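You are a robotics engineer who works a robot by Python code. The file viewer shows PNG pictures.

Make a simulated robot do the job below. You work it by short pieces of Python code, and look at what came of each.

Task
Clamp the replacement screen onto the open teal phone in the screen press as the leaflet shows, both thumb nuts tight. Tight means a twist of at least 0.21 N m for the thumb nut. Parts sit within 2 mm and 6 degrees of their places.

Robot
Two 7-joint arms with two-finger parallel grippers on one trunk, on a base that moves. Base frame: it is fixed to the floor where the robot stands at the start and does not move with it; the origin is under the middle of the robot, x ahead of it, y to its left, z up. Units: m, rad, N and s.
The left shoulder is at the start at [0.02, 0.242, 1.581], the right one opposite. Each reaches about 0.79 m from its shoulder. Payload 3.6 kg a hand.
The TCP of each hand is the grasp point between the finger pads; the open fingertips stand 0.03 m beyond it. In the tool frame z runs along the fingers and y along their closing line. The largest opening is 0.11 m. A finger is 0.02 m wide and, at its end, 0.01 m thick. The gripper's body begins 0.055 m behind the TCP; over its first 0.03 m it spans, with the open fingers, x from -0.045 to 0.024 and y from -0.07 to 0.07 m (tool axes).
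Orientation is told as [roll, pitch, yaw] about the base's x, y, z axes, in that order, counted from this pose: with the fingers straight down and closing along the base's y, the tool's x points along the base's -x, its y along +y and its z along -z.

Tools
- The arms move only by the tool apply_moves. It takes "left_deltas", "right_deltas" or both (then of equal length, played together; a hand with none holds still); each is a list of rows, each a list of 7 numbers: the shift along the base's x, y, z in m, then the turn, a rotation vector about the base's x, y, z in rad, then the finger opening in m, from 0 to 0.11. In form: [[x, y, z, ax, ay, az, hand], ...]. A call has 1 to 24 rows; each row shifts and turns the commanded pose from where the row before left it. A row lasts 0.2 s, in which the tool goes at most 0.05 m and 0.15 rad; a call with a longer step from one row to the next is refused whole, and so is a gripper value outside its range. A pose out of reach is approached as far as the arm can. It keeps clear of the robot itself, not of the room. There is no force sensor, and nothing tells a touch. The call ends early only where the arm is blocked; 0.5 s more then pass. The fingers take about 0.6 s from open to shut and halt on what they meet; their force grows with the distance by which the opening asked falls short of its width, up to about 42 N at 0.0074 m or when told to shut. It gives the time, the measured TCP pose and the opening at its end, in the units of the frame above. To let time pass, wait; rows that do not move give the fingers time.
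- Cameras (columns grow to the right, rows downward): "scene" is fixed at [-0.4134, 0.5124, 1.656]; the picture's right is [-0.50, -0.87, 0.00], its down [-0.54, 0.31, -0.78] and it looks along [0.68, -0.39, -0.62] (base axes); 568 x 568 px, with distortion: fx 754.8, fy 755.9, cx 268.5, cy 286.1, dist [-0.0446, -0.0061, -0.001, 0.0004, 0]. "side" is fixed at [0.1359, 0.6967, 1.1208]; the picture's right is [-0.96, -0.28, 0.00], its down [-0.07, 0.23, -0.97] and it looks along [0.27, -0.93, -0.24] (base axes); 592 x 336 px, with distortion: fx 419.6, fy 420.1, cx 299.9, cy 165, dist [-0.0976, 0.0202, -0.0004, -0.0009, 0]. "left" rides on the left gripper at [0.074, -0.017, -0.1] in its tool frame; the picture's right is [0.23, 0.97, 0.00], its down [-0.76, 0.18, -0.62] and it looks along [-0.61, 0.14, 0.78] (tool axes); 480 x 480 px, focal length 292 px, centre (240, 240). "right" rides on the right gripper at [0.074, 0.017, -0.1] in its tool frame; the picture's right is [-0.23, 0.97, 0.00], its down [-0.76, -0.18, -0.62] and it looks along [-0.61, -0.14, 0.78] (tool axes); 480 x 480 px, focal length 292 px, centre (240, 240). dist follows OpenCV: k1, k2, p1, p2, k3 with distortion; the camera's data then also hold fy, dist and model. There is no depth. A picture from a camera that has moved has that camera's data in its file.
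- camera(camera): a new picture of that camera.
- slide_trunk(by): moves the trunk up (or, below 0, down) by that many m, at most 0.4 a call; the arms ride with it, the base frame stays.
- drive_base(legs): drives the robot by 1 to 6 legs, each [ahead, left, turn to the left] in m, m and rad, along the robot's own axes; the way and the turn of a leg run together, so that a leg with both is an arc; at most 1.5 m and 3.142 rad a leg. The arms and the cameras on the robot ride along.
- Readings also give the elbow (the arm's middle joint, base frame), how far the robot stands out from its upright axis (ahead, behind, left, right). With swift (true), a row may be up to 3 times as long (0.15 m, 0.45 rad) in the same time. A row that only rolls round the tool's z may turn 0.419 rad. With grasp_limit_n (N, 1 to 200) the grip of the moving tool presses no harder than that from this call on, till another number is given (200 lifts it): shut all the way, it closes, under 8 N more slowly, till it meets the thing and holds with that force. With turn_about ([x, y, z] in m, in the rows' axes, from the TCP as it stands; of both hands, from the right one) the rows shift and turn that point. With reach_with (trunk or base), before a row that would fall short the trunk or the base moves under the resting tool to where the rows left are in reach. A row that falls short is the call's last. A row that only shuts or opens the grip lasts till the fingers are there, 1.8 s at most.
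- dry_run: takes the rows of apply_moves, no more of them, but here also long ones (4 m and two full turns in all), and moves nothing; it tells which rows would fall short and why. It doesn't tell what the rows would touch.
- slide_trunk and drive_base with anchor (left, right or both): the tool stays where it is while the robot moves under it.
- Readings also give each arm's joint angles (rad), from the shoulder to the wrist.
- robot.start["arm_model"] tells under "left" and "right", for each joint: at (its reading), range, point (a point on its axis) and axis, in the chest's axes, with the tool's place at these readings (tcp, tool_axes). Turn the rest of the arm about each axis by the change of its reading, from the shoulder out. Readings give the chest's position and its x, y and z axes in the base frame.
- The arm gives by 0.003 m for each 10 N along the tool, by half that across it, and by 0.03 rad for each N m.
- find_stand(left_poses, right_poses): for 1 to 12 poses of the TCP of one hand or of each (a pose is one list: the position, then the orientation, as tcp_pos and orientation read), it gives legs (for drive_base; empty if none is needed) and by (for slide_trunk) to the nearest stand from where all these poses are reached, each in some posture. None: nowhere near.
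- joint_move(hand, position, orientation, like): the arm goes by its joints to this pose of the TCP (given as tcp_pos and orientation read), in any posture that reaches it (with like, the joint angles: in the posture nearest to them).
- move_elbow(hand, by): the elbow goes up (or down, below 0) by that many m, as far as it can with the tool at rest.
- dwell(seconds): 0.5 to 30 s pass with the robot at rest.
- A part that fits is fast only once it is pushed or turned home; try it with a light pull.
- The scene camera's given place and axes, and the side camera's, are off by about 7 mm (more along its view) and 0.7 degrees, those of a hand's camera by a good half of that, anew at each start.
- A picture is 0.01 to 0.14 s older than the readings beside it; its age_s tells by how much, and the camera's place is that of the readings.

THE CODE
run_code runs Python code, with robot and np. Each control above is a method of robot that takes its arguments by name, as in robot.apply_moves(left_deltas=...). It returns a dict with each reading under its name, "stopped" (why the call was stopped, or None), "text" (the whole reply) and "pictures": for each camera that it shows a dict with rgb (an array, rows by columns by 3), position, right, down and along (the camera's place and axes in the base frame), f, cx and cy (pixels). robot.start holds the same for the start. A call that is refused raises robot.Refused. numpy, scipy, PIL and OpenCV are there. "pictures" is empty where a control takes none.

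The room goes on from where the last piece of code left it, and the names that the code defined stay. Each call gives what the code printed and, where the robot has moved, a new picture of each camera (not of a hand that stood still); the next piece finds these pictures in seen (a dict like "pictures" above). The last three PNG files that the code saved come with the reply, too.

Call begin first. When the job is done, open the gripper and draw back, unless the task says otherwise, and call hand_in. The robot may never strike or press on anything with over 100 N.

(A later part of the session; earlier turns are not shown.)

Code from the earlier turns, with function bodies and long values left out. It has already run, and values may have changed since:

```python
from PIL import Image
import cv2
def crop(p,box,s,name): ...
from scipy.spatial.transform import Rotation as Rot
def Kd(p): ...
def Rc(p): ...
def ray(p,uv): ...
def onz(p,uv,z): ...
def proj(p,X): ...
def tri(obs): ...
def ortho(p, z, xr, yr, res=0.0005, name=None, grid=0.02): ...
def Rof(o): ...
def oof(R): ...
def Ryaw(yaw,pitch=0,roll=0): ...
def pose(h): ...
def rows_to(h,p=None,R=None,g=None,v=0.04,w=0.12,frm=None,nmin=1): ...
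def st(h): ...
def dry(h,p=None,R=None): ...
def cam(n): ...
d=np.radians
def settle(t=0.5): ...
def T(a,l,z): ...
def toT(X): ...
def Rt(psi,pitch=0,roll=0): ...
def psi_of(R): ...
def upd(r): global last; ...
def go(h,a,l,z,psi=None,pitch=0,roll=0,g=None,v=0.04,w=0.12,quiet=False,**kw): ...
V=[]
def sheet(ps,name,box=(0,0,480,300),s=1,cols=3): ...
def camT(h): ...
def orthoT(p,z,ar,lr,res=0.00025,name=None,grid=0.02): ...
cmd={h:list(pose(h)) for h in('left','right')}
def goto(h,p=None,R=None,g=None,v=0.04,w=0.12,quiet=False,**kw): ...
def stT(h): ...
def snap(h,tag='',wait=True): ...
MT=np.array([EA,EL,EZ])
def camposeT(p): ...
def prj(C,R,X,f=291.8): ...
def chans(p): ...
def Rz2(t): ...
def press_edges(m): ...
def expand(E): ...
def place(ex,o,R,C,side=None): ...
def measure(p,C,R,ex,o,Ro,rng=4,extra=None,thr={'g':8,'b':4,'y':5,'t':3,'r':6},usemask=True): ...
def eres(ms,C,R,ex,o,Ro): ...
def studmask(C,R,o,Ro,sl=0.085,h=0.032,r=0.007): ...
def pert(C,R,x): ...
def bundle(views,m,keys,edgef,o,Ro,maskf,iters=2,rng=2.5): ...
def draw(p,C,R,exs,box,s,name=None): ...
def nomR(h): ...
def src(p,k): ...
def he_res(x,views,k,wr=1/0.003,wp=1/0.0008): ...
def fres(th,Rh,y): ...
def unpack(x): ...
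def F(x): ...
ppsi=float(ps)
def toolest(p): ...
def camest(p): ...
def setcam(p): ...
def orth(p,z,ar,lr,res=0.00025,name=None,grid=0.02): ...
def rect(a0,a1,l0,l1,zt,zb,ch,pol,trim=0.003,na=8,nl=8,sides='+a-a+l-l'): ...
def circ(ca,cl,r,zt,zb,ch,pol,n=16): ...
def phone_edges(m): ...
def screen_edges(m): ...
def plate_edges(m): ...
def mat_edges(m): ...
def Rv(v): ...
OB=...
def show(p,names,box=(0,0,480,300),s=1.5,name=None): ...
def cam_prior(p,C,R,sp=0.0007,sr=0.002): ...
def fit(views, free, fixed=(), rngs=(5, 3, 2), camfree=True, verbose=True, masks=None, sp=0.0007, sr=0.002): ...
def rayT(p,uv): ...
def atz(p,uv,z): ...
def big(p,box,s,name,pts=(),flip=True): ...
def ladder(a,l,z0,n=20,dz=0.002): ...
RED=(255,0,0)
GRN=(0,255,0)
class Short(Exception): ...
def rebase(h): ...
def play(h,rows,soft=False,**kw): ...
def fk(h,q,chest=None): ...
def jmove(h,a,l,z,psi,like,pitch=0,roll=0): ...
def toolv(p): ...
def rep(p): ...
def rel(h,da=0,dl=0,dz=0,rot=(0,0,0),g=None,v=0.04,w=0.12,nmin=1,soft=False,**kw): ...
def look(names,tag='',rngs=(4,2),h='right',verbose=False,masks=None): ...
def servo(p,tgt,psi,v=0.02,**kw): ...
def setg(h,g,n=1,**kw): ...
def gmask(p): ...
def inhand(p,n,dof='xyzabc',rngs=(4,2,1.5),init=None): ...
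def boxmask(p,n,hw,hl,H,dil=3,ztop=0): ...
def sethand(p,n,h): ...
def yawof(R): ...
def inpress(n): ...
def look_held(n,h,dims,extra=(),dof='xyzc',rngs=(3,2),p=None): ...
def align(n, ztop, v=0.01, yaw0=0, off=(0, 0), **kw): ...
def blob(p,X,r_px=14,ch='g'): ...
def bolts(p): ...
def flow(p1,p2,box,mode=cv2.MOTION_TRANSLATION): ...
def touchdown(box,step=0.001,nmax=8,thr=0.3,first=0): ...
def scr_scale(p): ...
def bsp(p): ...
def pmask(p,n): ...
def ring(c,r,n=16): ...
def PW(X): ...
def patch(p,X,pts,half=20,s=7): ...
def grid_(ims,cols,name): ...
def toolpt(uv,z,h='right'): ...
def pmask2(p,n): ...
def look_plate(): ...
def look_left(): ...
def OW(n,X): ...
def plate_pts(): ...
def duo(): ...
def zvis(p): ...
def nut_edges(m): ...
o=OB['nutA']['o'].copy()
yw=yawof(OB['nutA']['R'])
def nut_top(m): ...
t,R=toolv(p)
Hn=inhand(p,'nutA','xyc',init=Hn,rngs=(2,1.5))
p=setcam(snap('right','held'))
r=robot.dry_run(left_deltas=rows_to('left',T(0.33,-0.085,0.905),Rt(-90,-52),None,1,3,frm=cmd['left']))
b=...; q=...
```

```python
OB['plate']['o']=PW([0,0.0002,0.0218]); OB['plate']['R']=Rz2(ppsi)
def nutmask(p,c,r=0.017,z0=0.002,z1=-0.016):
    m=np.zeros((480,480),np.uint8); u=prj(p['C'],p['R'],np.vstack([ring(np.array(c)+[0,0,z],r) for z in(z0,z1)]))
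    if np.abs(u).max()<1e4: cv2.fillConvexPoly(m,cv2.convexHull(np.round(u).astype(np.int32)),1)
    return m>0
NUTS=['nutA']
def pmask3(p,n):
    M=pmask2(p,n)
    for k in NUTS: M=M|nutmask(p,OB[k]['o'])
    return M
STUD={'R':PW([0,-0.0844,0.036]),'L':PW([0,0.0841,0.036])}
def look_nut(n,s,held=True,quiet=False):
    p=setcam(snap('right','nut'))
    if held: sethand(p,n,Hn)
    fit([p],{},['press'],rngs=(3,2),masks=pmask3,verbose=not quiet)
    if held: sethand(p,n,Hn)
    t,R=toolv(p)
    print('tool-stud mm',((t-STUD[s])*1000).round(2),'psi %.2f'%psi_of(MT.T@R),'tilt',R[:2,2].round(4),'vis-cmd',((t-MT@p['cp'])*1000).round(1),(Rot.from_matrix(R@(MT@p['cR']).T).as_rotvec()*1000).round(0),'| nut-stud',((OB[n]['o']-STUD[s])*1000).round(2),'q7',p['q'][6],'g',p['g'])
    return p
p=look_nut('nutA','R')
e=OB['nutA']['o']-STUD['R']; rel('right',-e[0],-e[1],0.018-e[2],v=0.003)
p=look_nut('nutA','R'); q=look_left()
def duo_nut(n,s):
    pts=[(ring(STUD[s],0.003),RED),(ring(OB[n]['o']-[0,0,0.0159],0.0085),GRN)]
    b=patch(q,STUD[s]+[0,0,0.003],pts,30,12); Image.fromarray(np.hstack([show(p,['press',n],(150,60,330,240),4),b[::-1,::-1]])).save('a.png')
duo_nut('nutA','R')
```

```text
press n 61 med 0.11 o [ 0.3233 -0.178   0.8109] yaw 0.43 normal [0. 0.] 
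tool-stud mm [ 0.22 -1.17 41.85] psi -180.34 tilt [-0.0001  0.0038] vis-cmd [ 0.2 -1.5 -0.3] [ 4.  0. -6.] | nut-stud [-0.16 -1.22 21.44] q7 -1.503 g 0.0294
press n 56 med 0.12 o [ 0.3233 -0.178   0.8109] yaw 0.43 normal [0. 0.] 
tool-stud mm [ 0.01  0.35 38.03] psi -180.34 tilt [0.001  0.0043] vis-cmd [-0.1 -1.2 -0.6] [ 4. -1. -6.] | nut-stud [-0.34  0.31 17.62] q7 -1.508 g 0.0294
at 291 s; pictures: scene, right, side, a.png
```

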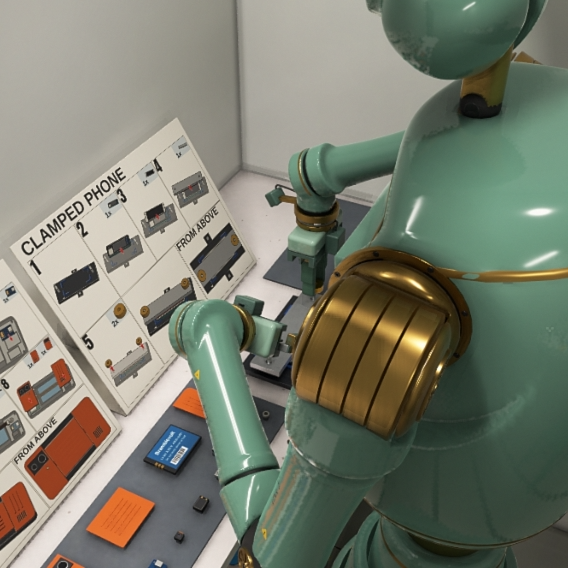

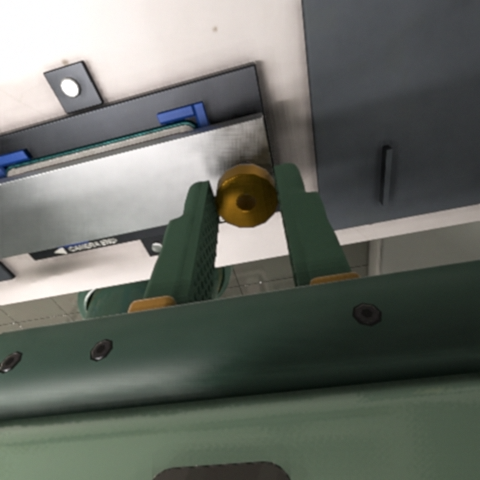

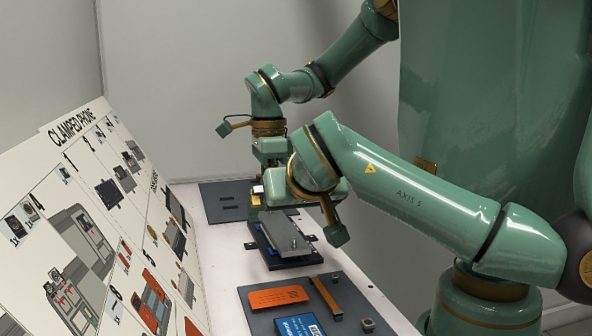

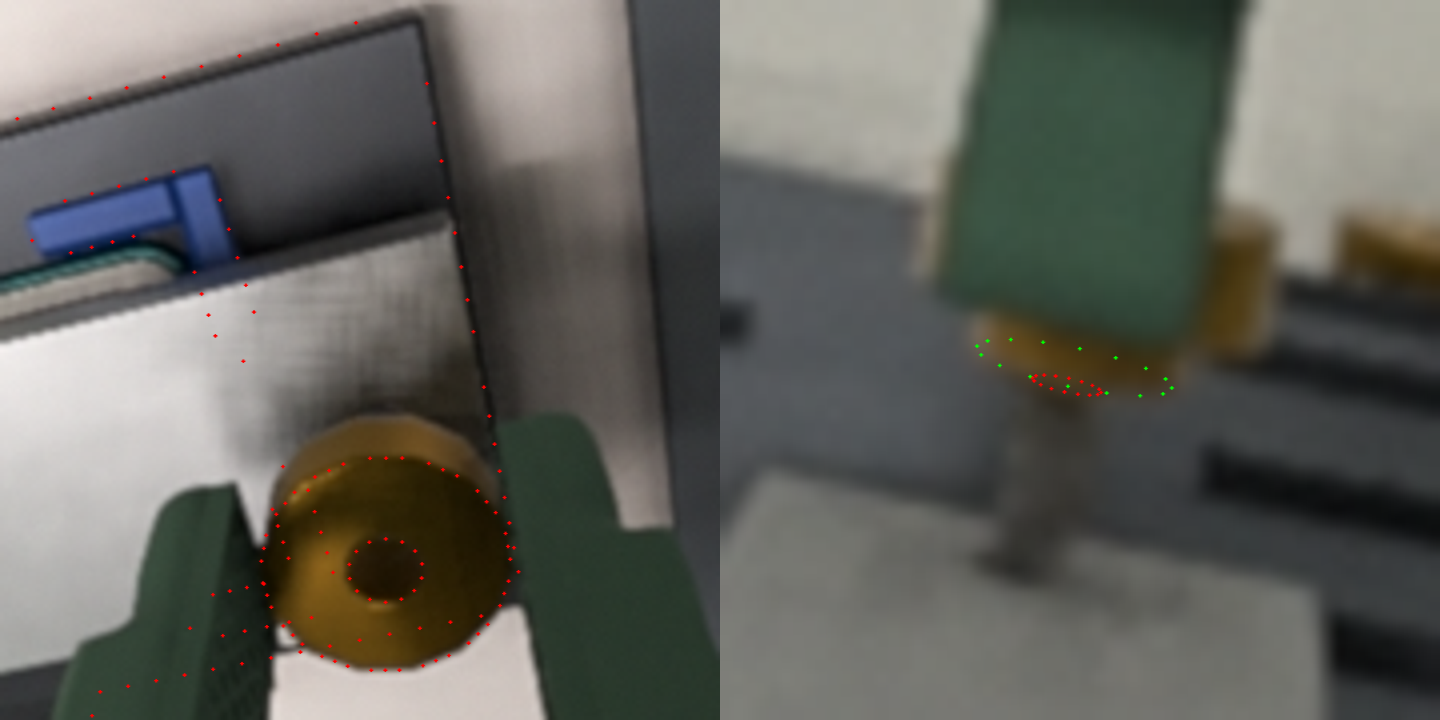

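```python
rel('right',da=0.0006,dl=-0.0003)
p=look_nut('nutA','R',quiet=True); z0=zvis(p)
for k in range(8):
    rel('right',dz=-0.001); p=look_nut('nutA','R',quiet=True); z1=zvis(p)
    print('>> cmd %.4f'%cmd['right'][0][2],z1,'dz %.2f'%((z1-z0)[2]*1000))
    if (z0-z1)[2]<0.00025 and k>0: break
    z0=z1
q=look_left(); duo_nut('nutA','R')
```

```text
tool-stud mm [ 0.35  0.18 38.41] psi -180.35 tilt [0.001  0.0043] vis-cmd [-0.4 -1.1 -0.3] [ 4. -1. -6.] | nut-stud [-0.01  0.14 18.  ] q7 -1.508 g 0.0294
tool-stud mm [ 0.81 -0.02 37.92] psi -180.32 tilt [0.0011 0.0031] vis-cmd [ 0.1 -1.3  0.3] [ 3. -1. -6.] | nut-stud [ 0.46 -0.08 17.51] q7 -1.511 g 0.0294
>> cmd 0.8846 [ 0.3247 -0.2623  0.8848] dz -0.72
tool-stud mm [ 0.42 -0.56 36.84] psi -180.34 tilt [0.0004 0.0034] vis-cmd [-0.3 -1.8  0.2] [ 3. -0. -6.] | nut-stud [ 0.06 -0.62 16.42] q7 -1.515 g 0.0294
>> cmd 0.8836 [ 0.3243 -0.2629  0.8837] dz -1.05
tool-stud mm [ 0.84 -0.4  35.26] psi -180.34 tilt [0.     0.0042] vis-cmd [ 0.1 -1.7 -0.4] [ 4.  0. -6.] | nut-stud [ 0.47 -0.44 14.85] q7 -1.52 g 0.0294
>> cmd 0.8826 [ 0.3247 -0.2628  0.8821] dz -1.63
tool-stud mm [ 0.68  0.21 35.02] psi -180.33 tilt [0.0007 0.0031] vis-cmd [-0.1 -1.1  0.4] [ 3. -1. -6.] | nut-stud [ 0.32  0.15 14.61] q7 -1.518 g 0.0294
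>> cmd 0.8816 [ 0.3245 -0.2621  0.8818] dz -0.34
tool-stud mm [ 0.98  0.26 33.88] psi -180.31 tilt [-0.0001  0.0043] vis-cmd [ 0.2 -1.   0.2] [ 4.  0. -5.] | nut-stud [ 0.61  0.22 13.47] q7 -1.52 g 0.0294
>> cmd 0.8806 [ 0.3249 -0.2622  0.8812] dz -0.54
tool-stud mm [ 0.95  0.85 33.48] psi -180.31 tilt [0.0002 0.0028] vis-cmd [ 0.2 -0.4  0.8] [ 3. -0. -5.] | nut-stud [ 0.58  0.77 13.07] q7 -1.518 g 0.0294
>> cmd 0.8796 [ 0.3249 -0.2616  0.8808] dz -0.44
tool-stud mm [ 1.12  0.51 32.06] psi -180.32 tilt [0.0015 0.0036] vis-cmd [ 0.4 -0.8  0.4] [ 4. -1. -6.] | nut-stud [ 0.78  0.46 11.65] q7 -1.524 g 0.0294
>> cmd 0.8786 [ 0.3251 -0.2619  0.8792] dz -1.56
tool-stud mm [ 1.42  0.24 30.4 ] psi -180.33 tilt [0.0001 0.0035] vis-cmd [ 0.7 -1.  -0.3] [ 3. -0. -6.] | nut-stud [1.05 0.18 9.99] q7 -1.529 g 0.0294
>> cmd 0.8776 [ 0.3253 -0.2621  0.8774] dz -1.80
at 300 s; pictures: scene, right, side, a.png
```

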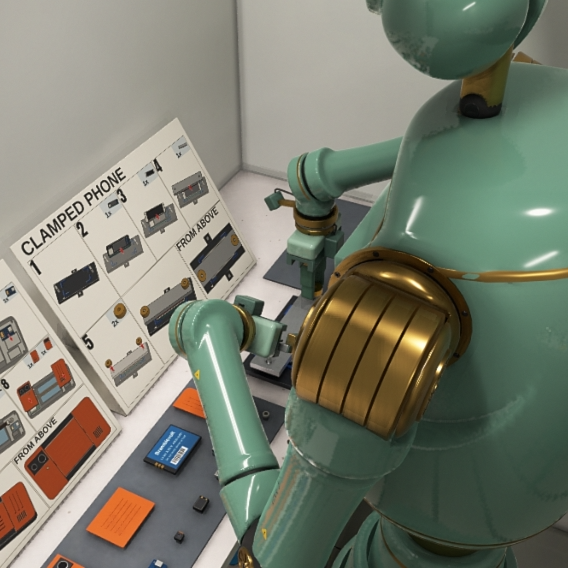

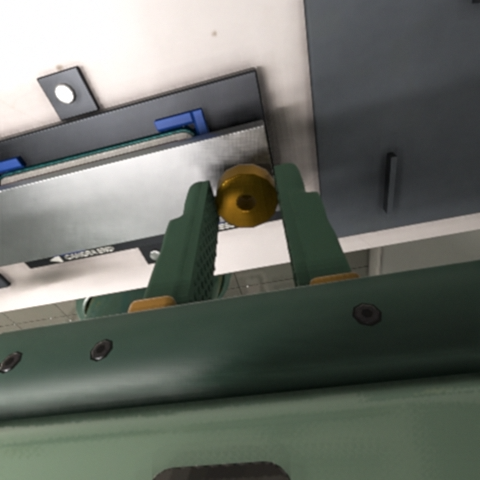

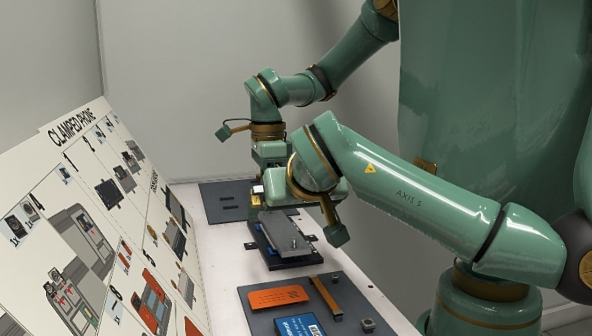

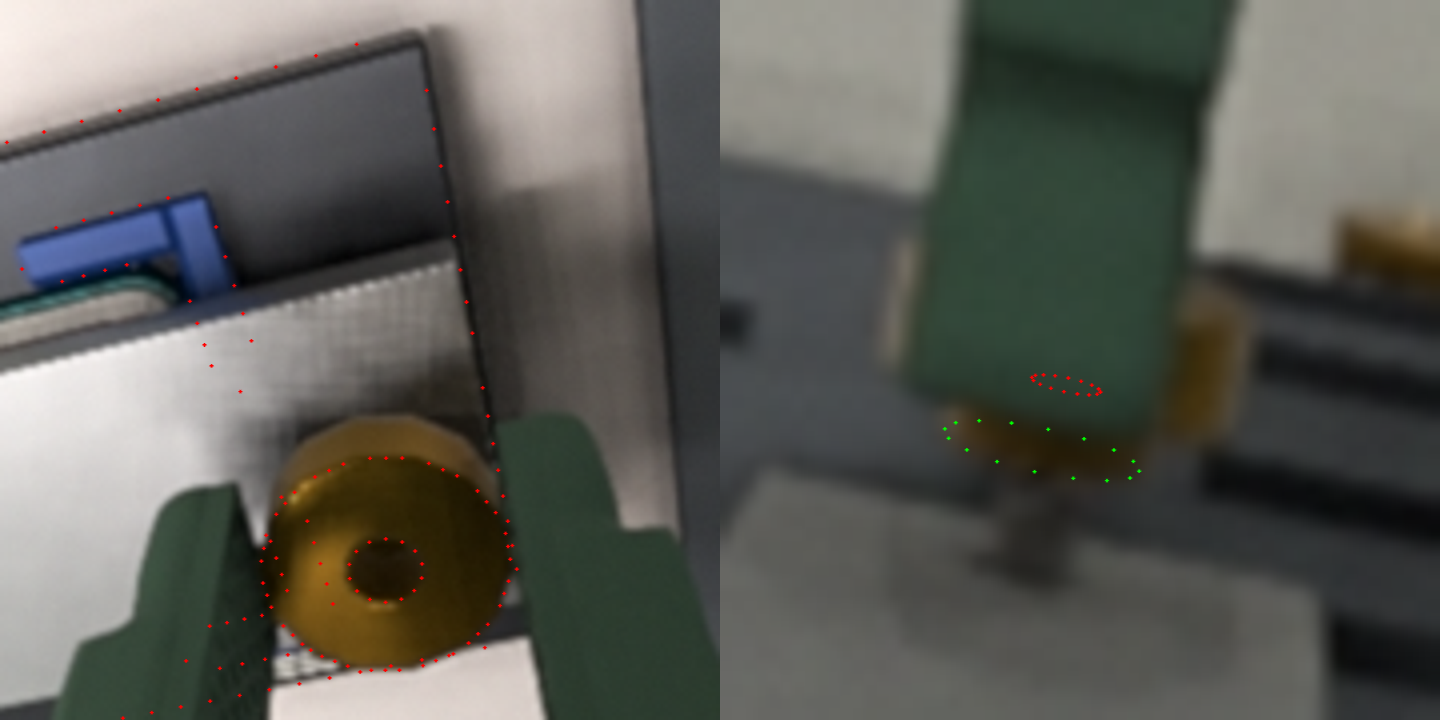

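```python
z0=zvis(p)
for k in range(8):
    rel('right',da=-0.0004 if k==0 else 0,dz=-0.001); p=look_nut('nutA','R',quiet=True); z1=zvis(p)
    print('>> cmd %.4f'%cmd['right'][0][2],z1,'dz %.2f'%((z1-z0)[2]*1000))
    if z1[2]-cmd['right'][0][2]>0.0015: break
    z0=z1
q=look_left(); duo_nut('nutA','R')
```

```text
tool-stud mm [ 0.53  0.57 30.05] psi -180.33 tilt [0.0014 0.0019] vis-cmd [ 0.2 -0.7  0.4] [ 2. -1. -6.] | nut-stud [0.18 0.48 9.64] q7 -1.529 g 0.0294
>> cmd 0.8766 [ 0.3244 -0.2618  0.877 ] dz -0.44
tool-stud mm [ 0.84  0.36 29.01] psi -180.32 tilt [0.0007 0.0037] vis-cmd [ 0.5 -0.9  0.3] [ 4. -1. -6.] | nut-stud [0.48 0.31 8.6 ] q7 -1.532 g 0.0294
>> cmd 0.8756 [ 0.3247 -0.2621  0.8761] dz -0.89
tool-stud mm [ 0.21  0.08 28.21] psi -180.34 tilt [0.0012 0.0032] vis-cmd [-0.1 -1.2  0.5] [ 3. -1. -6.] | nut-stud [-0.14  0.02  7.8 ] q7 -1.536 g 0.0294
>> cmd 0.8746 [ 0.3241 -0.2623  0.875 ] dz -1.14
tool-stud mm [ 0.43  0.44 26.88] psi -180.35 tilt [0.0017 0.0025] vis-cmd [ 0.1 -0.8  0.2] [ 3. -2. -6.] | nut-stud [0.09 0.36 6.47] q7 -1.536 g 0.0294
>> cmd 0.8736 [ 0.3244 -0.2619  0.874 ] dz -0.93
tool-stud mm [ 0.77  0.38 26.26] psi -180.34 tilt [0.0005 0.0029] vis-cmd [ 0.4 -0.9  0.6] [ 3. -1. -6.] | nut-stud [0.41 0.32 5.85] q7 -1.541 g 0.0294
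>> cmd 0.8726 [ 0.3247 -0.2621  0.8734] dz -0.65
tool-stud mm [ 0.84 -0.02 24.92] psi -180.31 tilt [0.0007 0.0019] vis-cmd [ 0.5 -1.3  0.3] [ 2. -1. -5.] | nut-stud [ 0.48 -0.11  4.51] q7 -1.543 g 0.029
>> cmd 0.8716 [ 0.3247 -0.2624  0.8721] dz -1.33
tool-stud mm [ 0.89  0.06 24.89] psi -180.30 tilt [0.0006 0.001 ] vis-cmd [ 0.5 -1.2  1.2] [ 1. -1. -5.] | nut-stud [ 0.53 -0.04  4.48] q7 -1.543 g 0.029
>> cmd 0.8706 [ 0.3248 -0.2624  0.872 ] dz -0.01
tool-stud mm [ 0.88  0.1  24.84] psi -180.32 tilt [0.001  0.0009] vis-cmd [ 0.5 -1.2  2.2] [ 1. -1. -5.] | nut-stud [ 0.53 -0.    4.43] q7 -1.543 g 0.0289
>> cmd 0.8696 [ 0.3248 -0.2623  0.872 ] dz -0.06
at 308 s; pictures: scene, right, side, a.png
```

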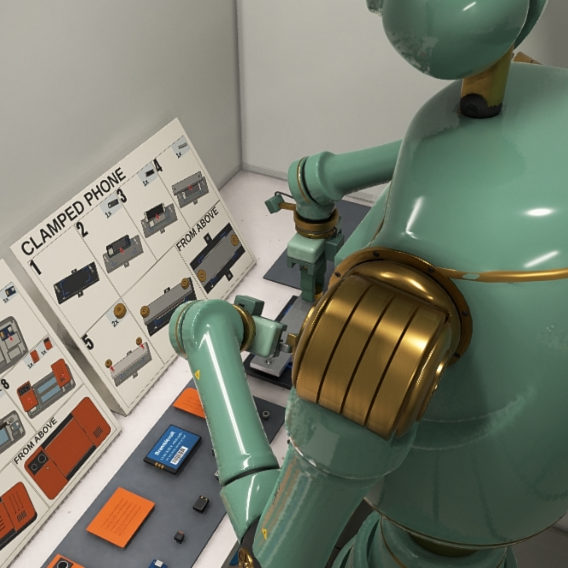

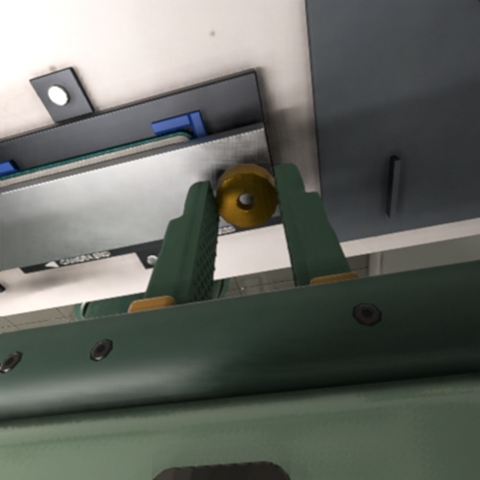

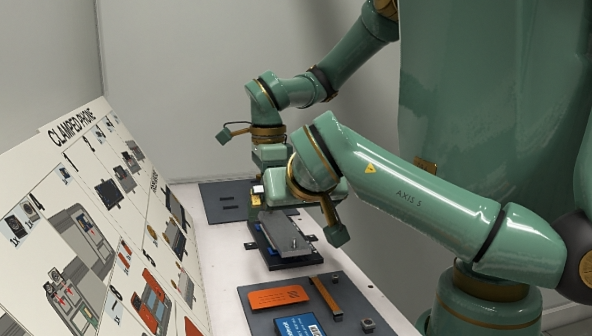

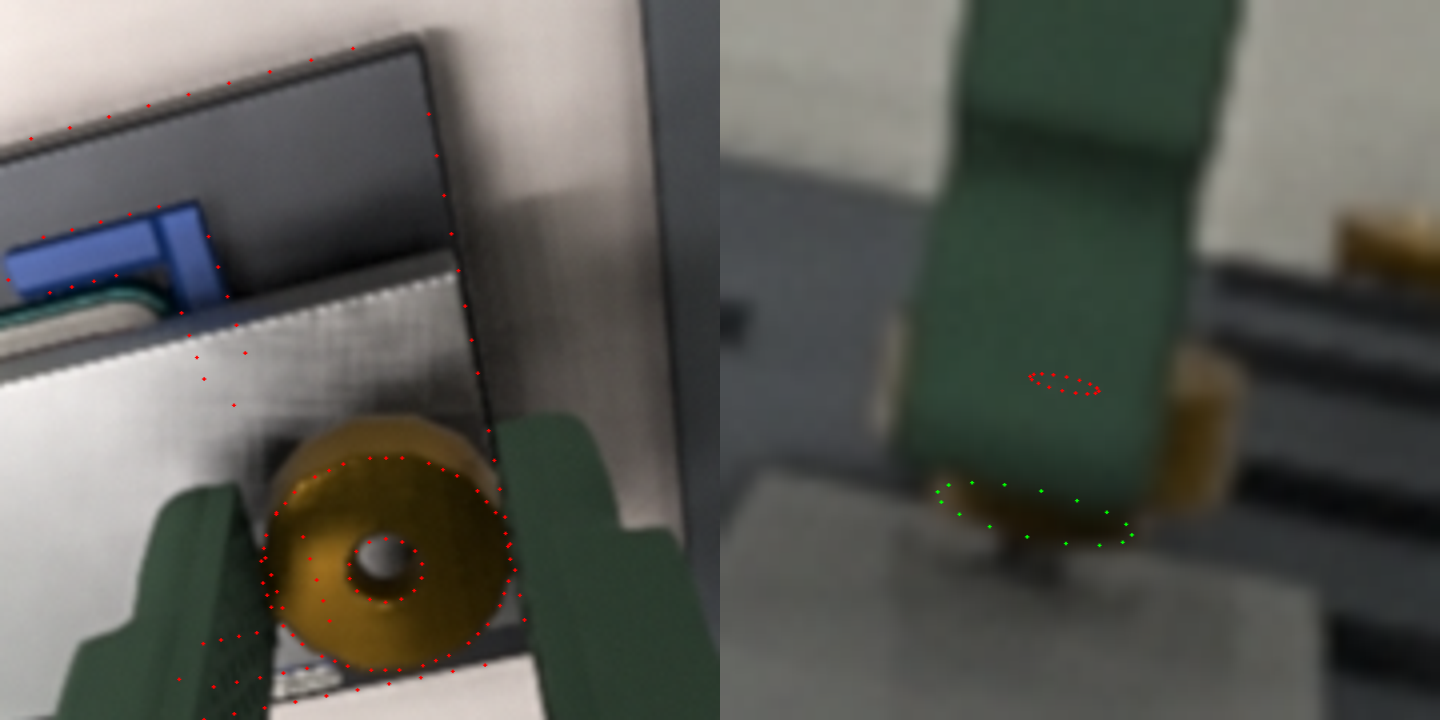

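```python
FL=360/14
def turn(deg,dz=0,w=0.15,**kw): return rel('right',dz=dz,rot=(0,0,d(deg)),w=w,**kw)
def nut_inhand(p,n='nutA'):
    # nut outline in the tool frame by the yellow channel
    sv=OB[n]['f']; sm=dict(OB[n]['m']); OB[n]['f']=nut_edges; OB[n]['m'].update(R=0.0145,H=0.0095)
    t,R=toolv(p); OB[n]['o']=t+R@Hn[0]; OB[n]['R']=R@Hn[1]
    fit([p],{n:('xyc',[])},rngs=(2.5,1.5),camfree=False,verbose=False)
    h=(R.T@(OB[n]['o']-t),R.T@OB[n]['R']); OB[n]['f']=sv; OB[n]['m']=sm
    return (h[0]*1000).round(2),round(yawof(Hn[1].T@h[1]),2)
rel('right',dz=0.001)
ims=[]
for k in range(4):
    turn(-2*FL,dz=-0.00018); p=look_nut('nutA','R',quiet=True); print('   zvis %.4f cmd %.4f'%(zvis(p)[2],cmd['right'][0][2]),nut_inhand(p))
    q=snap('left','obs',False); q['C'],q['R']=Lref=(V[-1].get('C'),None) if False else (None,None)
    ims.append(show(p,[],(205,155,290,240),4.2))
    q=look_left(); ims.append(patch(q,STUD['R']+[0,0,-0.005],[],22,357/44)[::-1,::-1][:357,:357])
ims=[cv2.resize(np.ascontiguousarray(i),(357,357)) for i in ims]; grid_(ims[0::2]+ims[1::2],4,'a.png')
```

```text
tool-stud mm [ 0.49 -1.18 24.27] psi 128.19 tilt [-0.0011 -0.0038] vis-cmd [ 0.2 -2.5  0.8] [-4.  1. -7.] | nut-stud [ 0.13 -1.05  3.86] q7 -0.641 g 0.0289
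   zvis 0.8711 cmd 0.8704 (array([-0.15,  0.07, 20.41]), np.float64(-0.03))
tool-stud mm [ 0.71  1.04 24.19] psi 76.65 tilt [-0.0035 -0.0026] vis-cmd [ 0.4 -0.2  0.9] [-3.  3. -9.] | nut-stud [0.6  1.38 3.78] q7 0.262 g 0.0277
   zvis 0.8712 cmd 0.8702 (array([-1.72, -0.65, 20.4 ]), np.float64(-0.02))
tool-stud mm [ 1.53  0.45 24.24] psi 25.68 tilt [-0.0036  0.0008] vis-cmd [ 1.2 -0.8  1.1] [ 1.  4. -1.] | nut-stud [1.74 0.74 3.83] q7 1.147 g 0.0277
   zvis 0.8711 cmd 0.8700 (array([ 1.61,  0.27, 20.42]), np.float64(-0.11))
tool-stud mm [ 1.37 -0.23 23.63] psi -26.23 tilt [0.001  0.0009] vis-cmd [ 1.  -1.5  0.7] [ 1. -1. -9.] | nut-stud [ 1.78 -0.26  3.22] q7 2.044 g 0.0277
   zvis 0.8707 cmd 0.8698 (array([ 0.92,  0.7 , 20.41]), np.float64(-0.02))
at 317 s; pictures: scene, right, side, a.png
```

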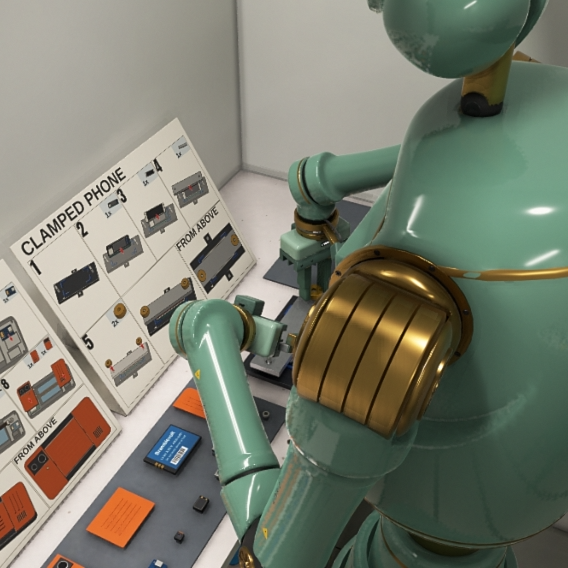

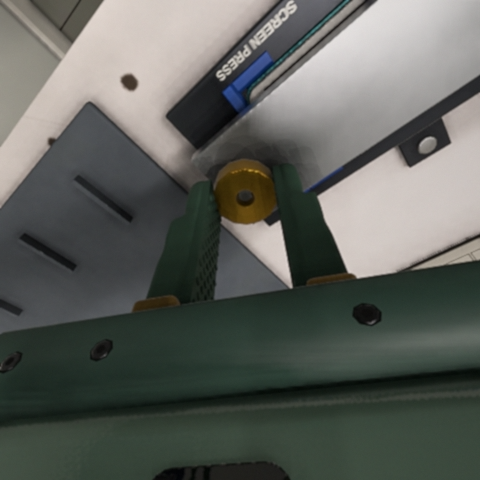

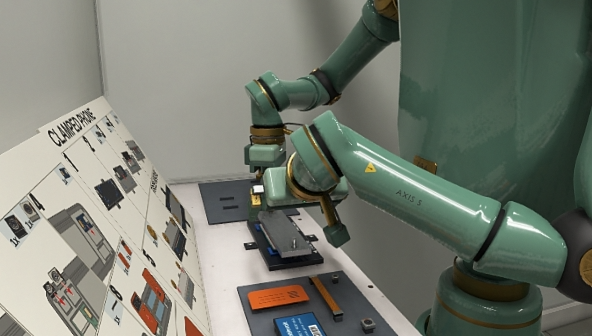

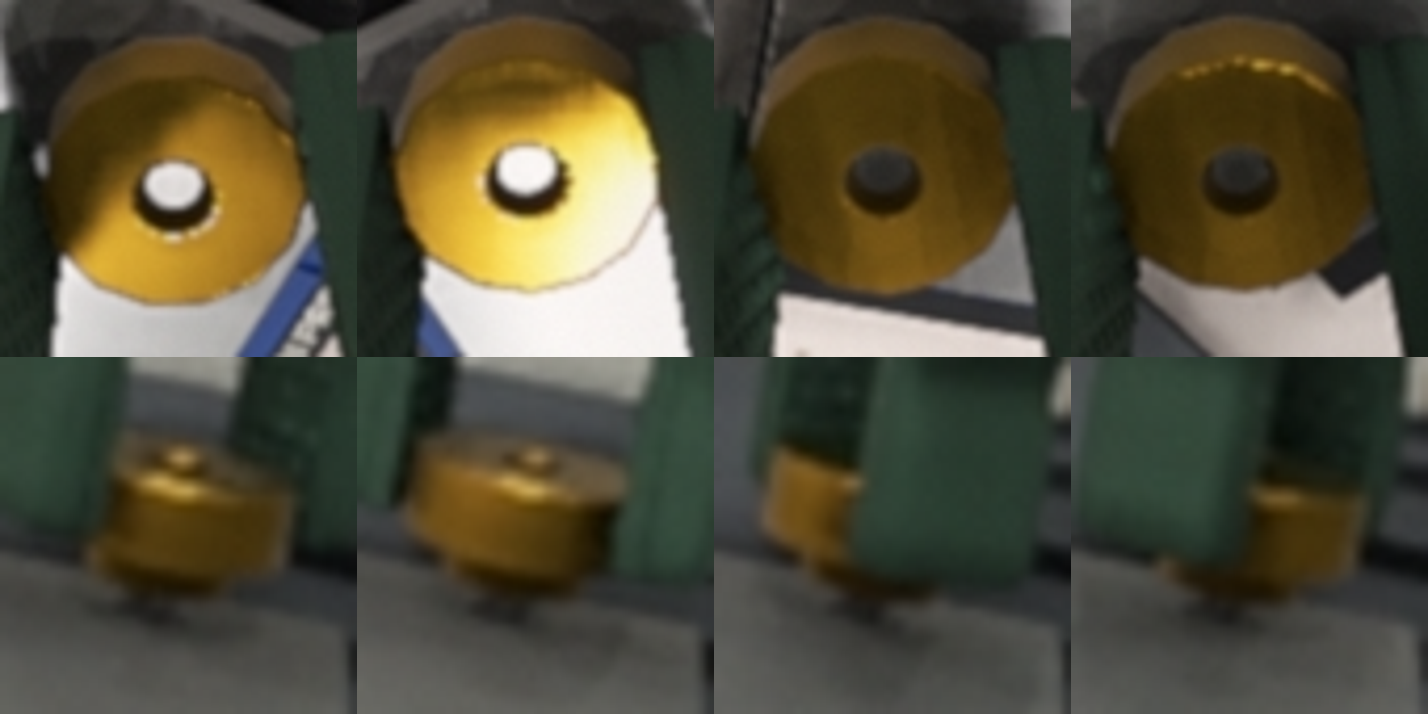

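```python
rel('right',dz=0.0008)
setg('right',0.042)
def cpsi(): 
    return psi_of(cmd['right'][1])
def free_nut(p,n,dof='xyc'):
    OB[n]['f']=nut_edges; OB[n]['m'].update(R=0.0145,H=0.0095)
    best=None
    for ph in (0,FL/3,2*FL/3):
        o0=OB[n]['o'].copy(); OB[n]['R']=Rz2(d(ph))
        s=fit([p],{n:(dof,[])},rngs=(3,1.5),camfree=False,verbose=False)
        if best is None or s.cost<best[0]: best=(s.cost,OB[n]['o'].copy(),OB[n]['R'].copy())
        OB[n]['o']=o0
    OB[n]['o'],OB[n]['R']=best[1:]
    return best
OB['nutA']['o']=STUD['R']+[0,0,0.0032]
NV=[]
p=look_nut('nutA','R',held=False,quiet=True); NV.append(p)
for k in range(2):
    turn(4*FL+(13 if k==0 else -13)); p=look_nut('nutA','R',held=False,quiet=True); NV.append(p)
    if k==0: Lq0=look_left()
OB['nutA']['f']=nut_edges
Image.fromarray(np.hstack([orth(p,STUD['R'][2]+0.0032,(STUD['R'][0]-0.02,STUD['R'][0]+0.02),(STUD['R'][1]-0.02,STUD['R'][1]+0.02),0.00008,grid=0.01) for p in NV])).save('a.png')
Image.fromarray(patch(Lq0,STUD['R']+[0,0,-0.005],[],25,16)[::-1,::-1]).save('b.png')
```

```text
grip 0.0424
tool-stud mm [ 2.21  0.9  24.86] psi -25.79 tilt [ 0.0006 -0.0002] vis-cmd [ 1.9 -0.4  1.1] [-0. -1. -1.] | nut-stud [0.  0.  3.2] q7 2.039 g 0.0424
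tool-stud mm [ 1.84  0.86 24.98] psi 89.86 tilt [-0.0059  0.0027] vis-cmd [ 1.5 -0.4  1.2] [ 3.  6. -5.] | nut-stud [0.  0.  3.2] q7 0.021 g 0.0424
tool-stud mm [ 0.64  0.85 24.93] psi -179.96 tilt [-0.0044 -0.0027] vis-cmd [ 0.3 -0.4  1.2] [-3.  4.  1.] | nut-stud [0.  0.  3.2] q7 -1.539 g 0.0424
at 325 s; pictures: scene, right, side, a.png, b.png
```

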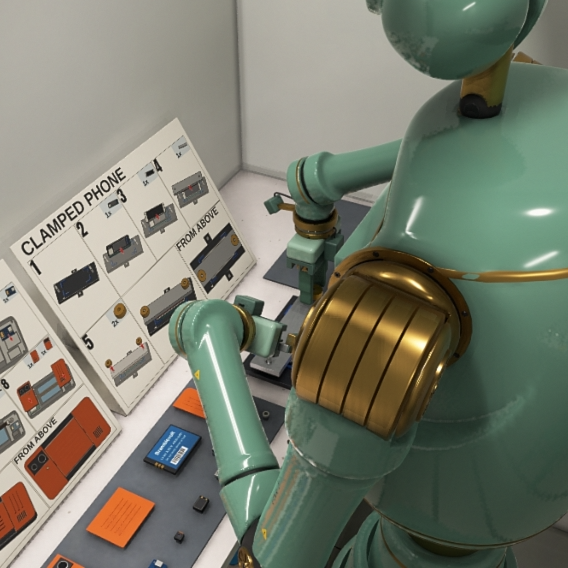

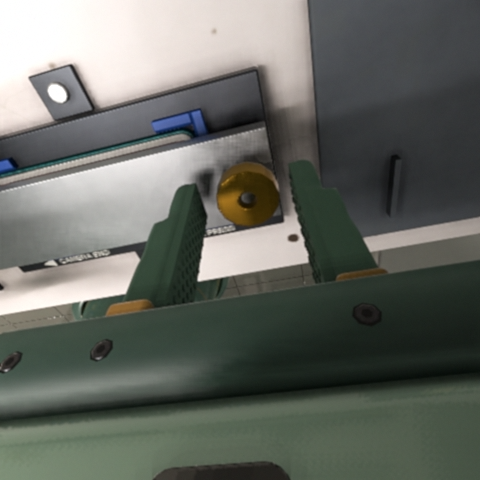

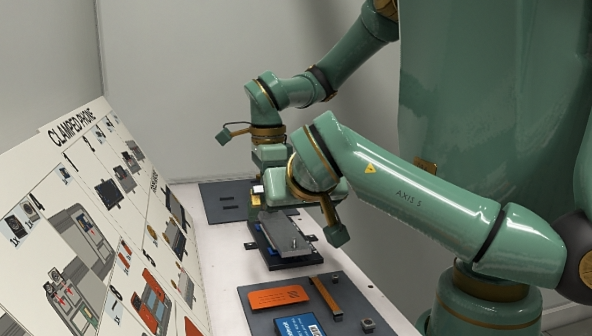

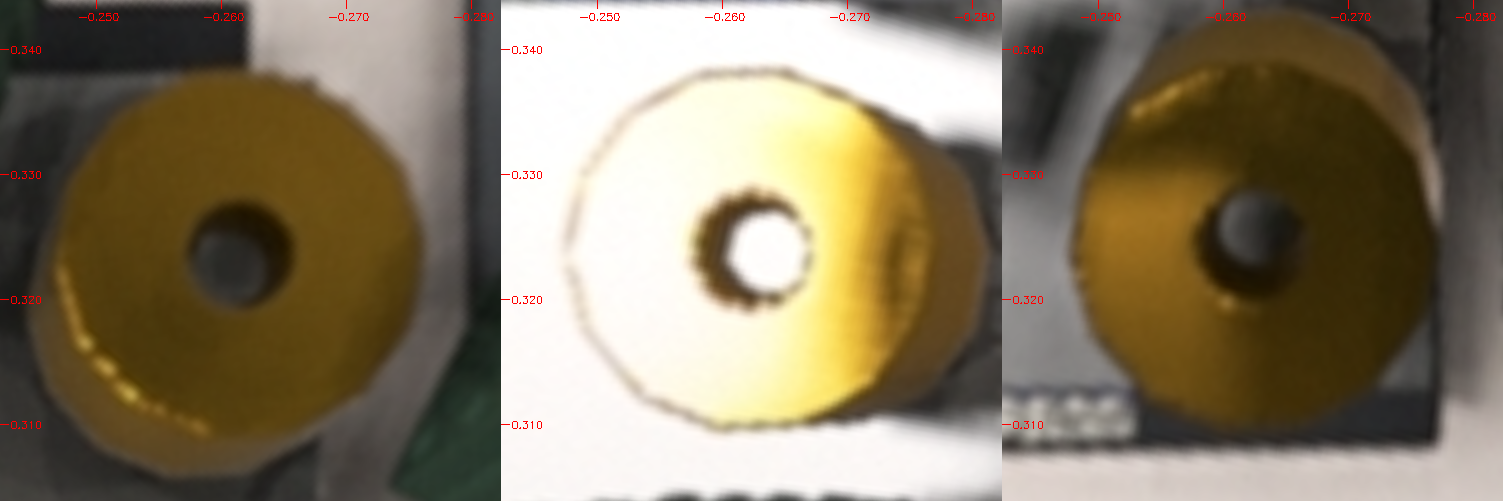

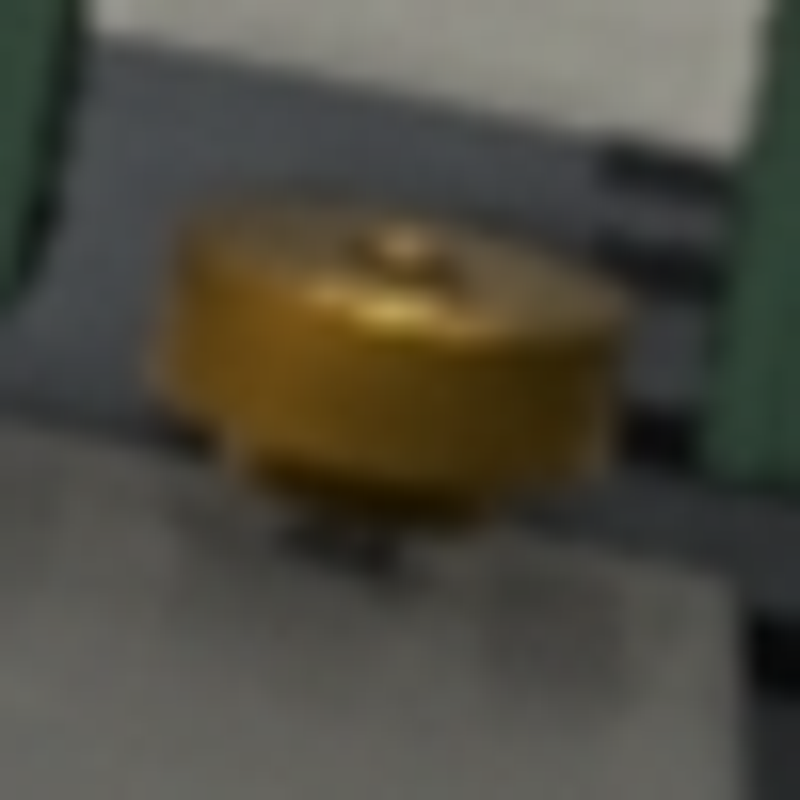

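```python
STUD['R']=np.array([0.3240,-0.2621,STUD['R'][2]])
rel('right',da=-0.0011,dl=-0.0005,dz=-0.0006)
turn(77); stT('right')
setg('right',0.0,grasp_limit_n=10)
p=look_nut('nutA','R',quiet=True); ims=[show(p,[],(205,155,290,240),4.2)]; 
def lpatch(s): 
    q=look_left(); return cv2.resize(np.ascontiguousarray(patch(q,STUD[s]+[0,0,-0.005],[],22,8)[::-1,::-1]),(357,357))
ims2=[lpatch('R')]
for dg in(-77,-90,-90):
    turn(dg,dz=0.00125*dg/360); p=look_nut('nutA','R',quiet=True); print('   zvis %.4f cmd %.4f'%(zvis(p)[2],cmd['right'][0][2]))
    ims.append(show(p,[],(205,155,290,240),4.2)); ims2.append(lpatch('R'))
grid_([cv2.resize(i,(357,357)) for i in ims]+ims2,4,'a.png')
```

```text
right T [ 0.324  -0.2617  0.8716] psi -103.13 err mm [ 0.8 -0.1  1.6] mrad [-3.  2. -2.] g 0.0424 q [0.483, 0.953, -0.874, 2.173, 1.52, -1.953, -2.883] elb [ 0.14 -0.48  1.07] t 328.0
grip 0.0292
tool-stud mm [-0.4  -0.22 24.39] psi -103.07 tilt [-0.0019 -0.0025] vis-cmd [ 0.4 -0.7  1.2] [-2.  2. -1.] | nut-stud [-0.4  -0.67  3.98] q7 -2.887 g 0.0292
tool-stud mm [-0.65  0.01 24.04] psi -180.10 tilt [-0.0023 -0.0028] vis-cmd [ 0.2 -0.5  1.2] [-3.  2. -2.] | nut-stud [-1.07 -0.18  3.63] q7 -1.539 g 0.0275
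   zvis 0.8712 cmd 0.8698
tool-stud mm [ 0.11  0.89 23.8 ] psi 89.89 tilt [-0.0027 -0.0027] vis-cmd [1.  0.4 1.2] [-3.  3. -2.] | nut-stud [-0.07  1.2   3.38] q7 0.03 g 0.0275
   zvis 0.8707 cmd 0.8695
tool-stud mm [ 0.71  0.09 23.39] psi 0.00 tilt [-0.0012  0.002 ] vis-cmd [ 1.5 -0.4  1.1] [2. 1. 0.] | nut-stud [1.06 0.26 2.98] q7 1.59 g 0.0275
   zvis 0.8705 cmd 0.8692
at 339 s; pictures: scene, right, side, a.png
```

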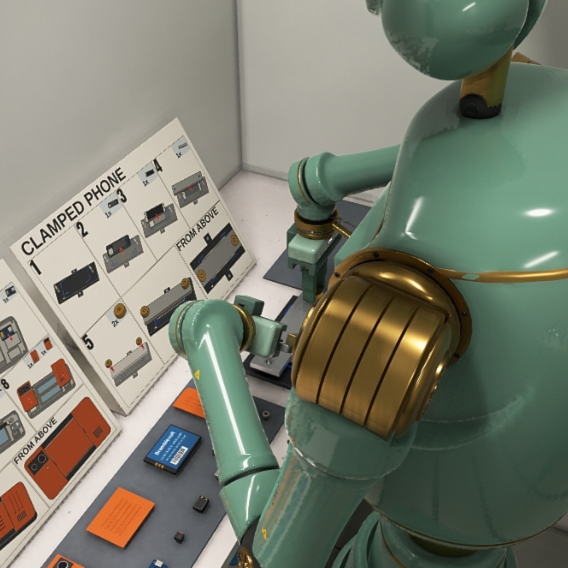

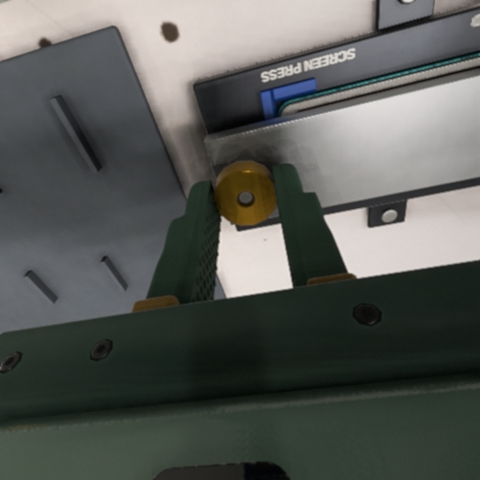

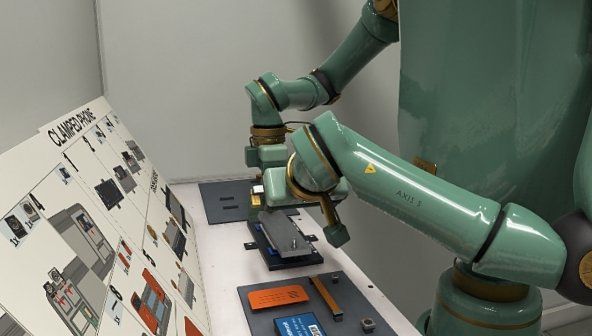

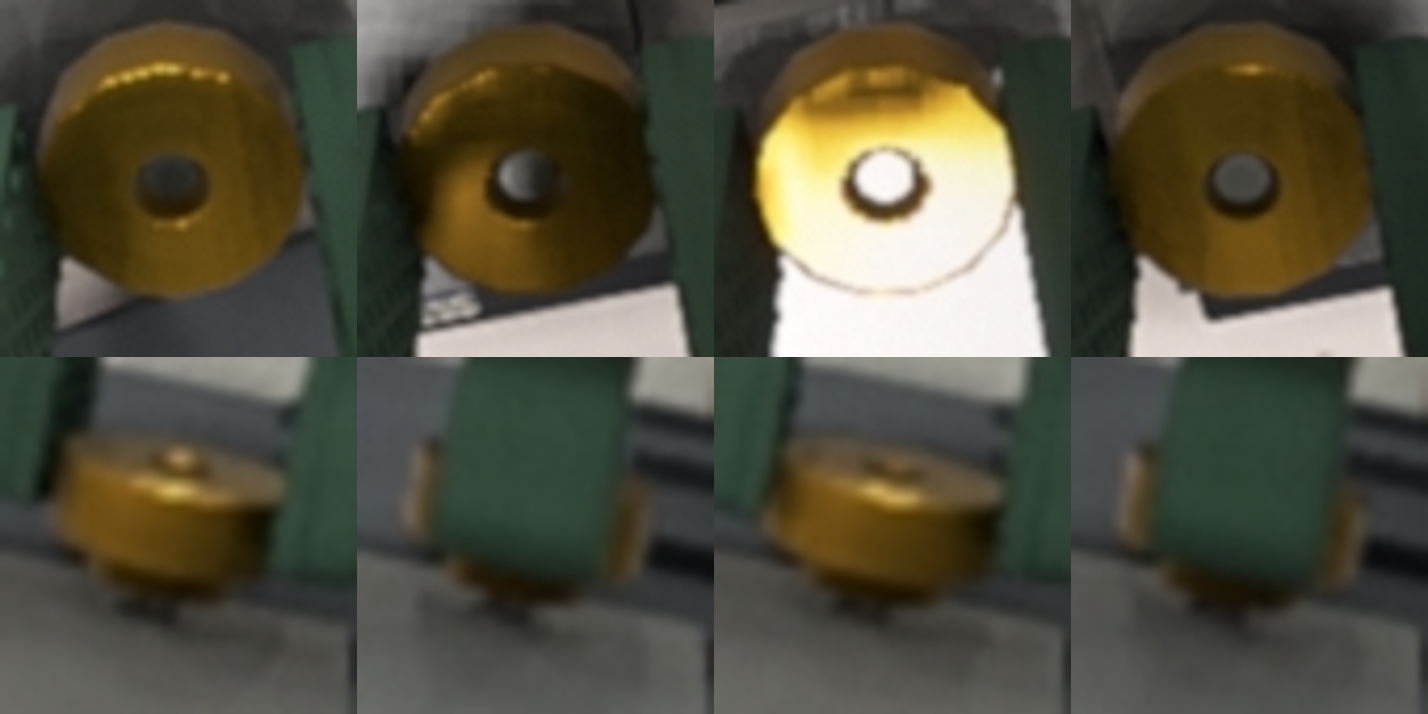

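```python
setg('right',0.042)
p=look_nut('nutA','R',held=False,quiet=True); NA1=p
rel('right',dz=0.04,v=0.015)
OB['nutA']['o']=STUD['R']+[0,0,0.0025]
go('right',0.30,-0.45,0.91,-60,quiet=True)
go('right',0.277,-0.53,0.89,-90,-15,v=0.03)
OB['nutB']['f']=nut_edges; OB['nutB']['m'].update(R=0.0143,H=0.009,r=0.0042)
p=look(['mat'],verbose=True)
dry('right',T(0.2766,-0.5789,0.84),Rt(-90,-15))
show(p,['nutB','mat'],(100,60,400,300),4,'a.png');
```

```text
grip 0.0426
tool-stud mm [-0.11  0.01 24.85] psi 0.10 tilt [-0.0031  0.0019] vis-cmd [ 0.7 -0.5  2.6] [2. 3. 2.] | nut-stud [1.06 0.26 2.98] q7 1.592 g 0.0426
right T [ 0.2777 -0.5309  0.8914] psi -90.12 err mm [ 0.7 -0.9  1.4] mrad [-0. -3. -1.] g 0.0426 q [0.052, 1.681, -0.677, 2.007, 1.386, -1.189, 2.534] elb [ 0.07 -0.55  1.26] t 344.4
mat n 24 med 0.04 o [ 0.3474 -0.4562  0.8045] yaw 0.44 normal [0.    0.001] 
vision tool [ 0.278  -0.5317  0.8911] psi -89.87 tilt [ 0.0032 -0.2605] | vis-read [-0.7  0.4 -0.2] | vis-cmd [ 1.  -1.7  1.1] [-2. -3.  3.]
every row is in reach
at 345 s; pictures: scene, right, side, a.png
```

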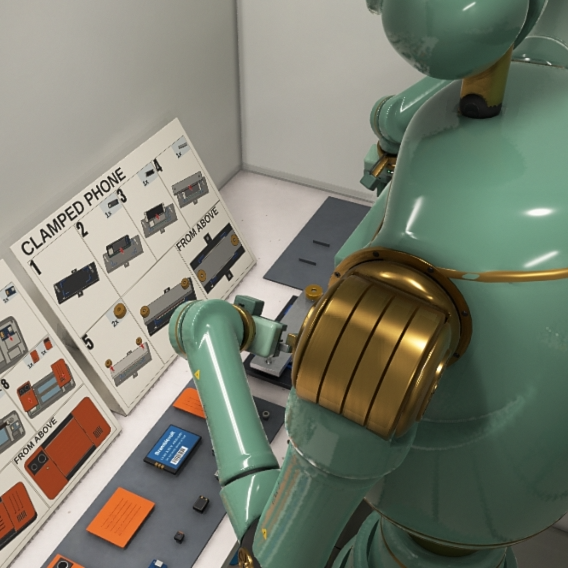

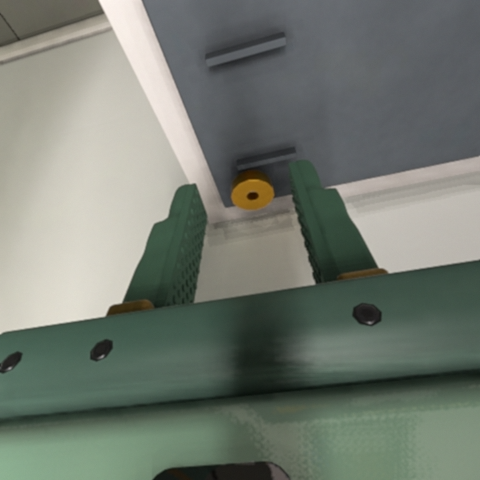

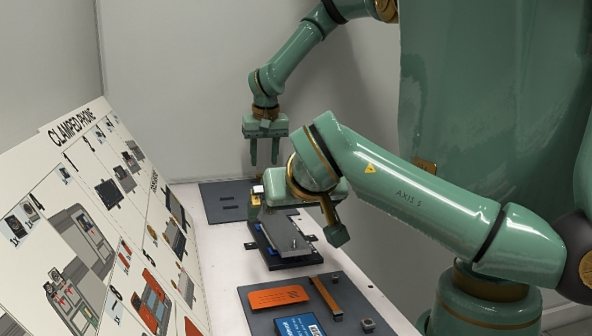

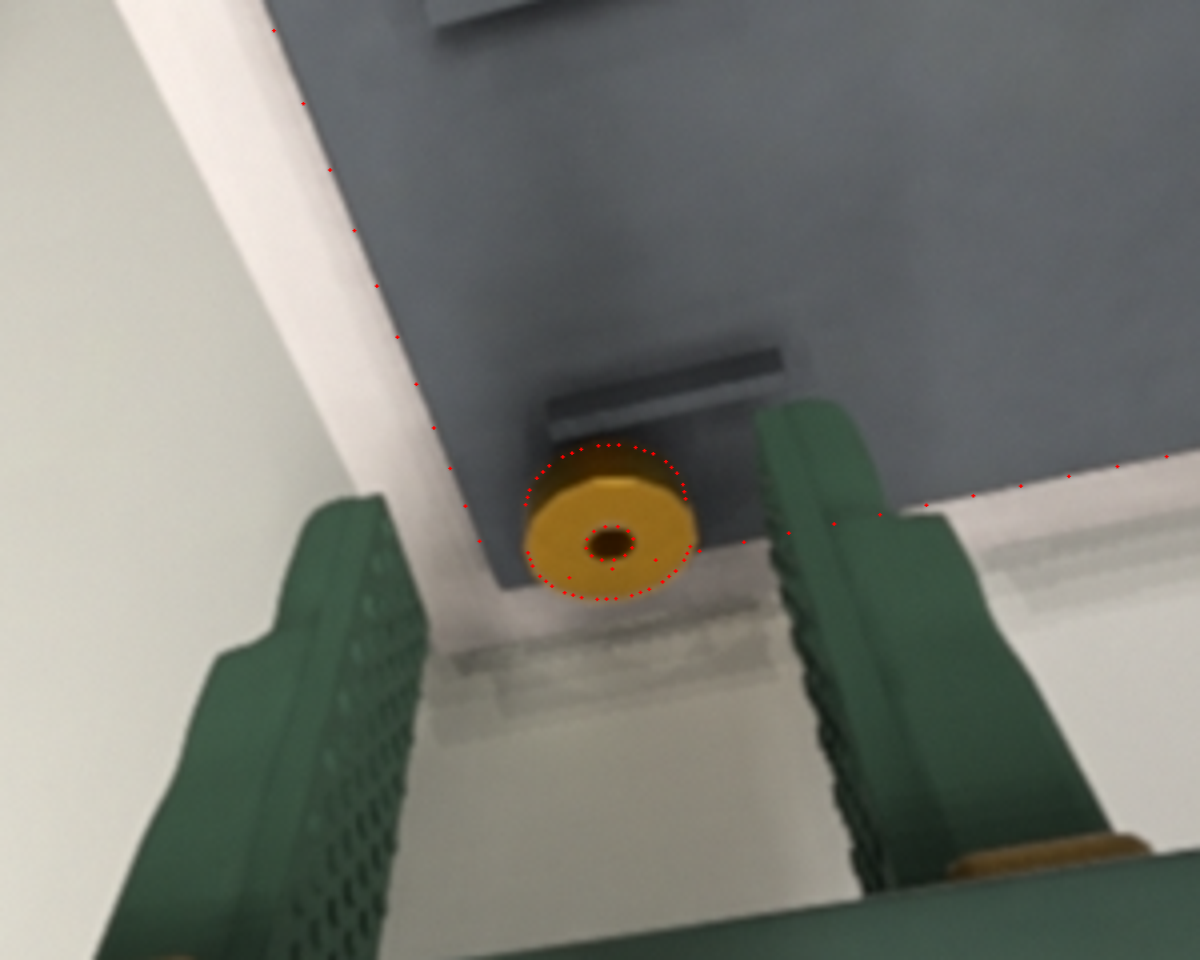

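```python
def servo_p(p,tgt,v=0.02,**kw):
    t,R=toolv(p); rel(p['hand'],*(np.array(tgt)-t),v=v,**kw)
OB['nutB']['f']=nut_top; OB['nutB']['m'].update(R=0.0144)
servo_p(p,[0.2766,-0.574,0.858],v=0.015)
p=look(['mat','nutB'],verbose=True); stT('right')
servo_p(p,[0.2766,-0.5789,0.8402],v=0.006)
p=look(['mat','nutB'],verbose=True); stT('right')
show(p,['nutB','mat'],(160,100,340,260),6,'a.png');
```

```text
mat n 19 med 0.05 o [ 0.3474 -0.4562  0.8045] yaw 0.44 normal [0.    0.001] 
nutB n 55 med 0.55 o [ 0.2766 -0.5855  0.8201] yaw 0.00 normal [0. 0.] 
vision tool [ 0.2747 -0.5747  0.8577] psi -89.89 tilt [ 0.0019 -0.2587] | vis-read [-0.8 -1.6 -0.4] | vis-cmd [-0.9 -2.4  0.8] [ 0. -1.  2.]
right T [ 0.2755 -0.5724  0.8583] psi -89.89 err mm [-0.1 -0.1  1.4] mrad [-0. -3.  3.] g 0.0426 q [0.03, 1.618, -0.709, 1.824, 1.36, -1.066, 2.361] elb [ 0.07 -0.56  1.25] t 346.7
mat n 16 med 0.08 o [ 0.3474 -0.4562  0.8045] yaw 0.44 normal [0.    0.001] 
nutB n 55 med 0.80 o [ 0.2766 -0.5855  0.8201] yaw 0.00 normal [0. 0.] 
vision tool [ 0.2779 -0.578   0.8404] psi -89.91 tilt [ 0.0031 -0.2594] | vis-read [-0.8 -1.1 -0.7] | vis-cmd [ 0.5 -1.6  1.1] [-1. -3.  2.]
right T [ 0.2785 -0.5772  0.8406] psi -89.89 err mm [ 1.  -0.7  1.2] mrad [-1. -2.  2.] g 0.0426 q [0.037, 1.55, -0.702, 1.763, 1.337, -1.084, 2.335] elb [ 0.07 -0.55  1.22] t 348.2
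at 348 s; pictures: scene, right, side, a.png
```

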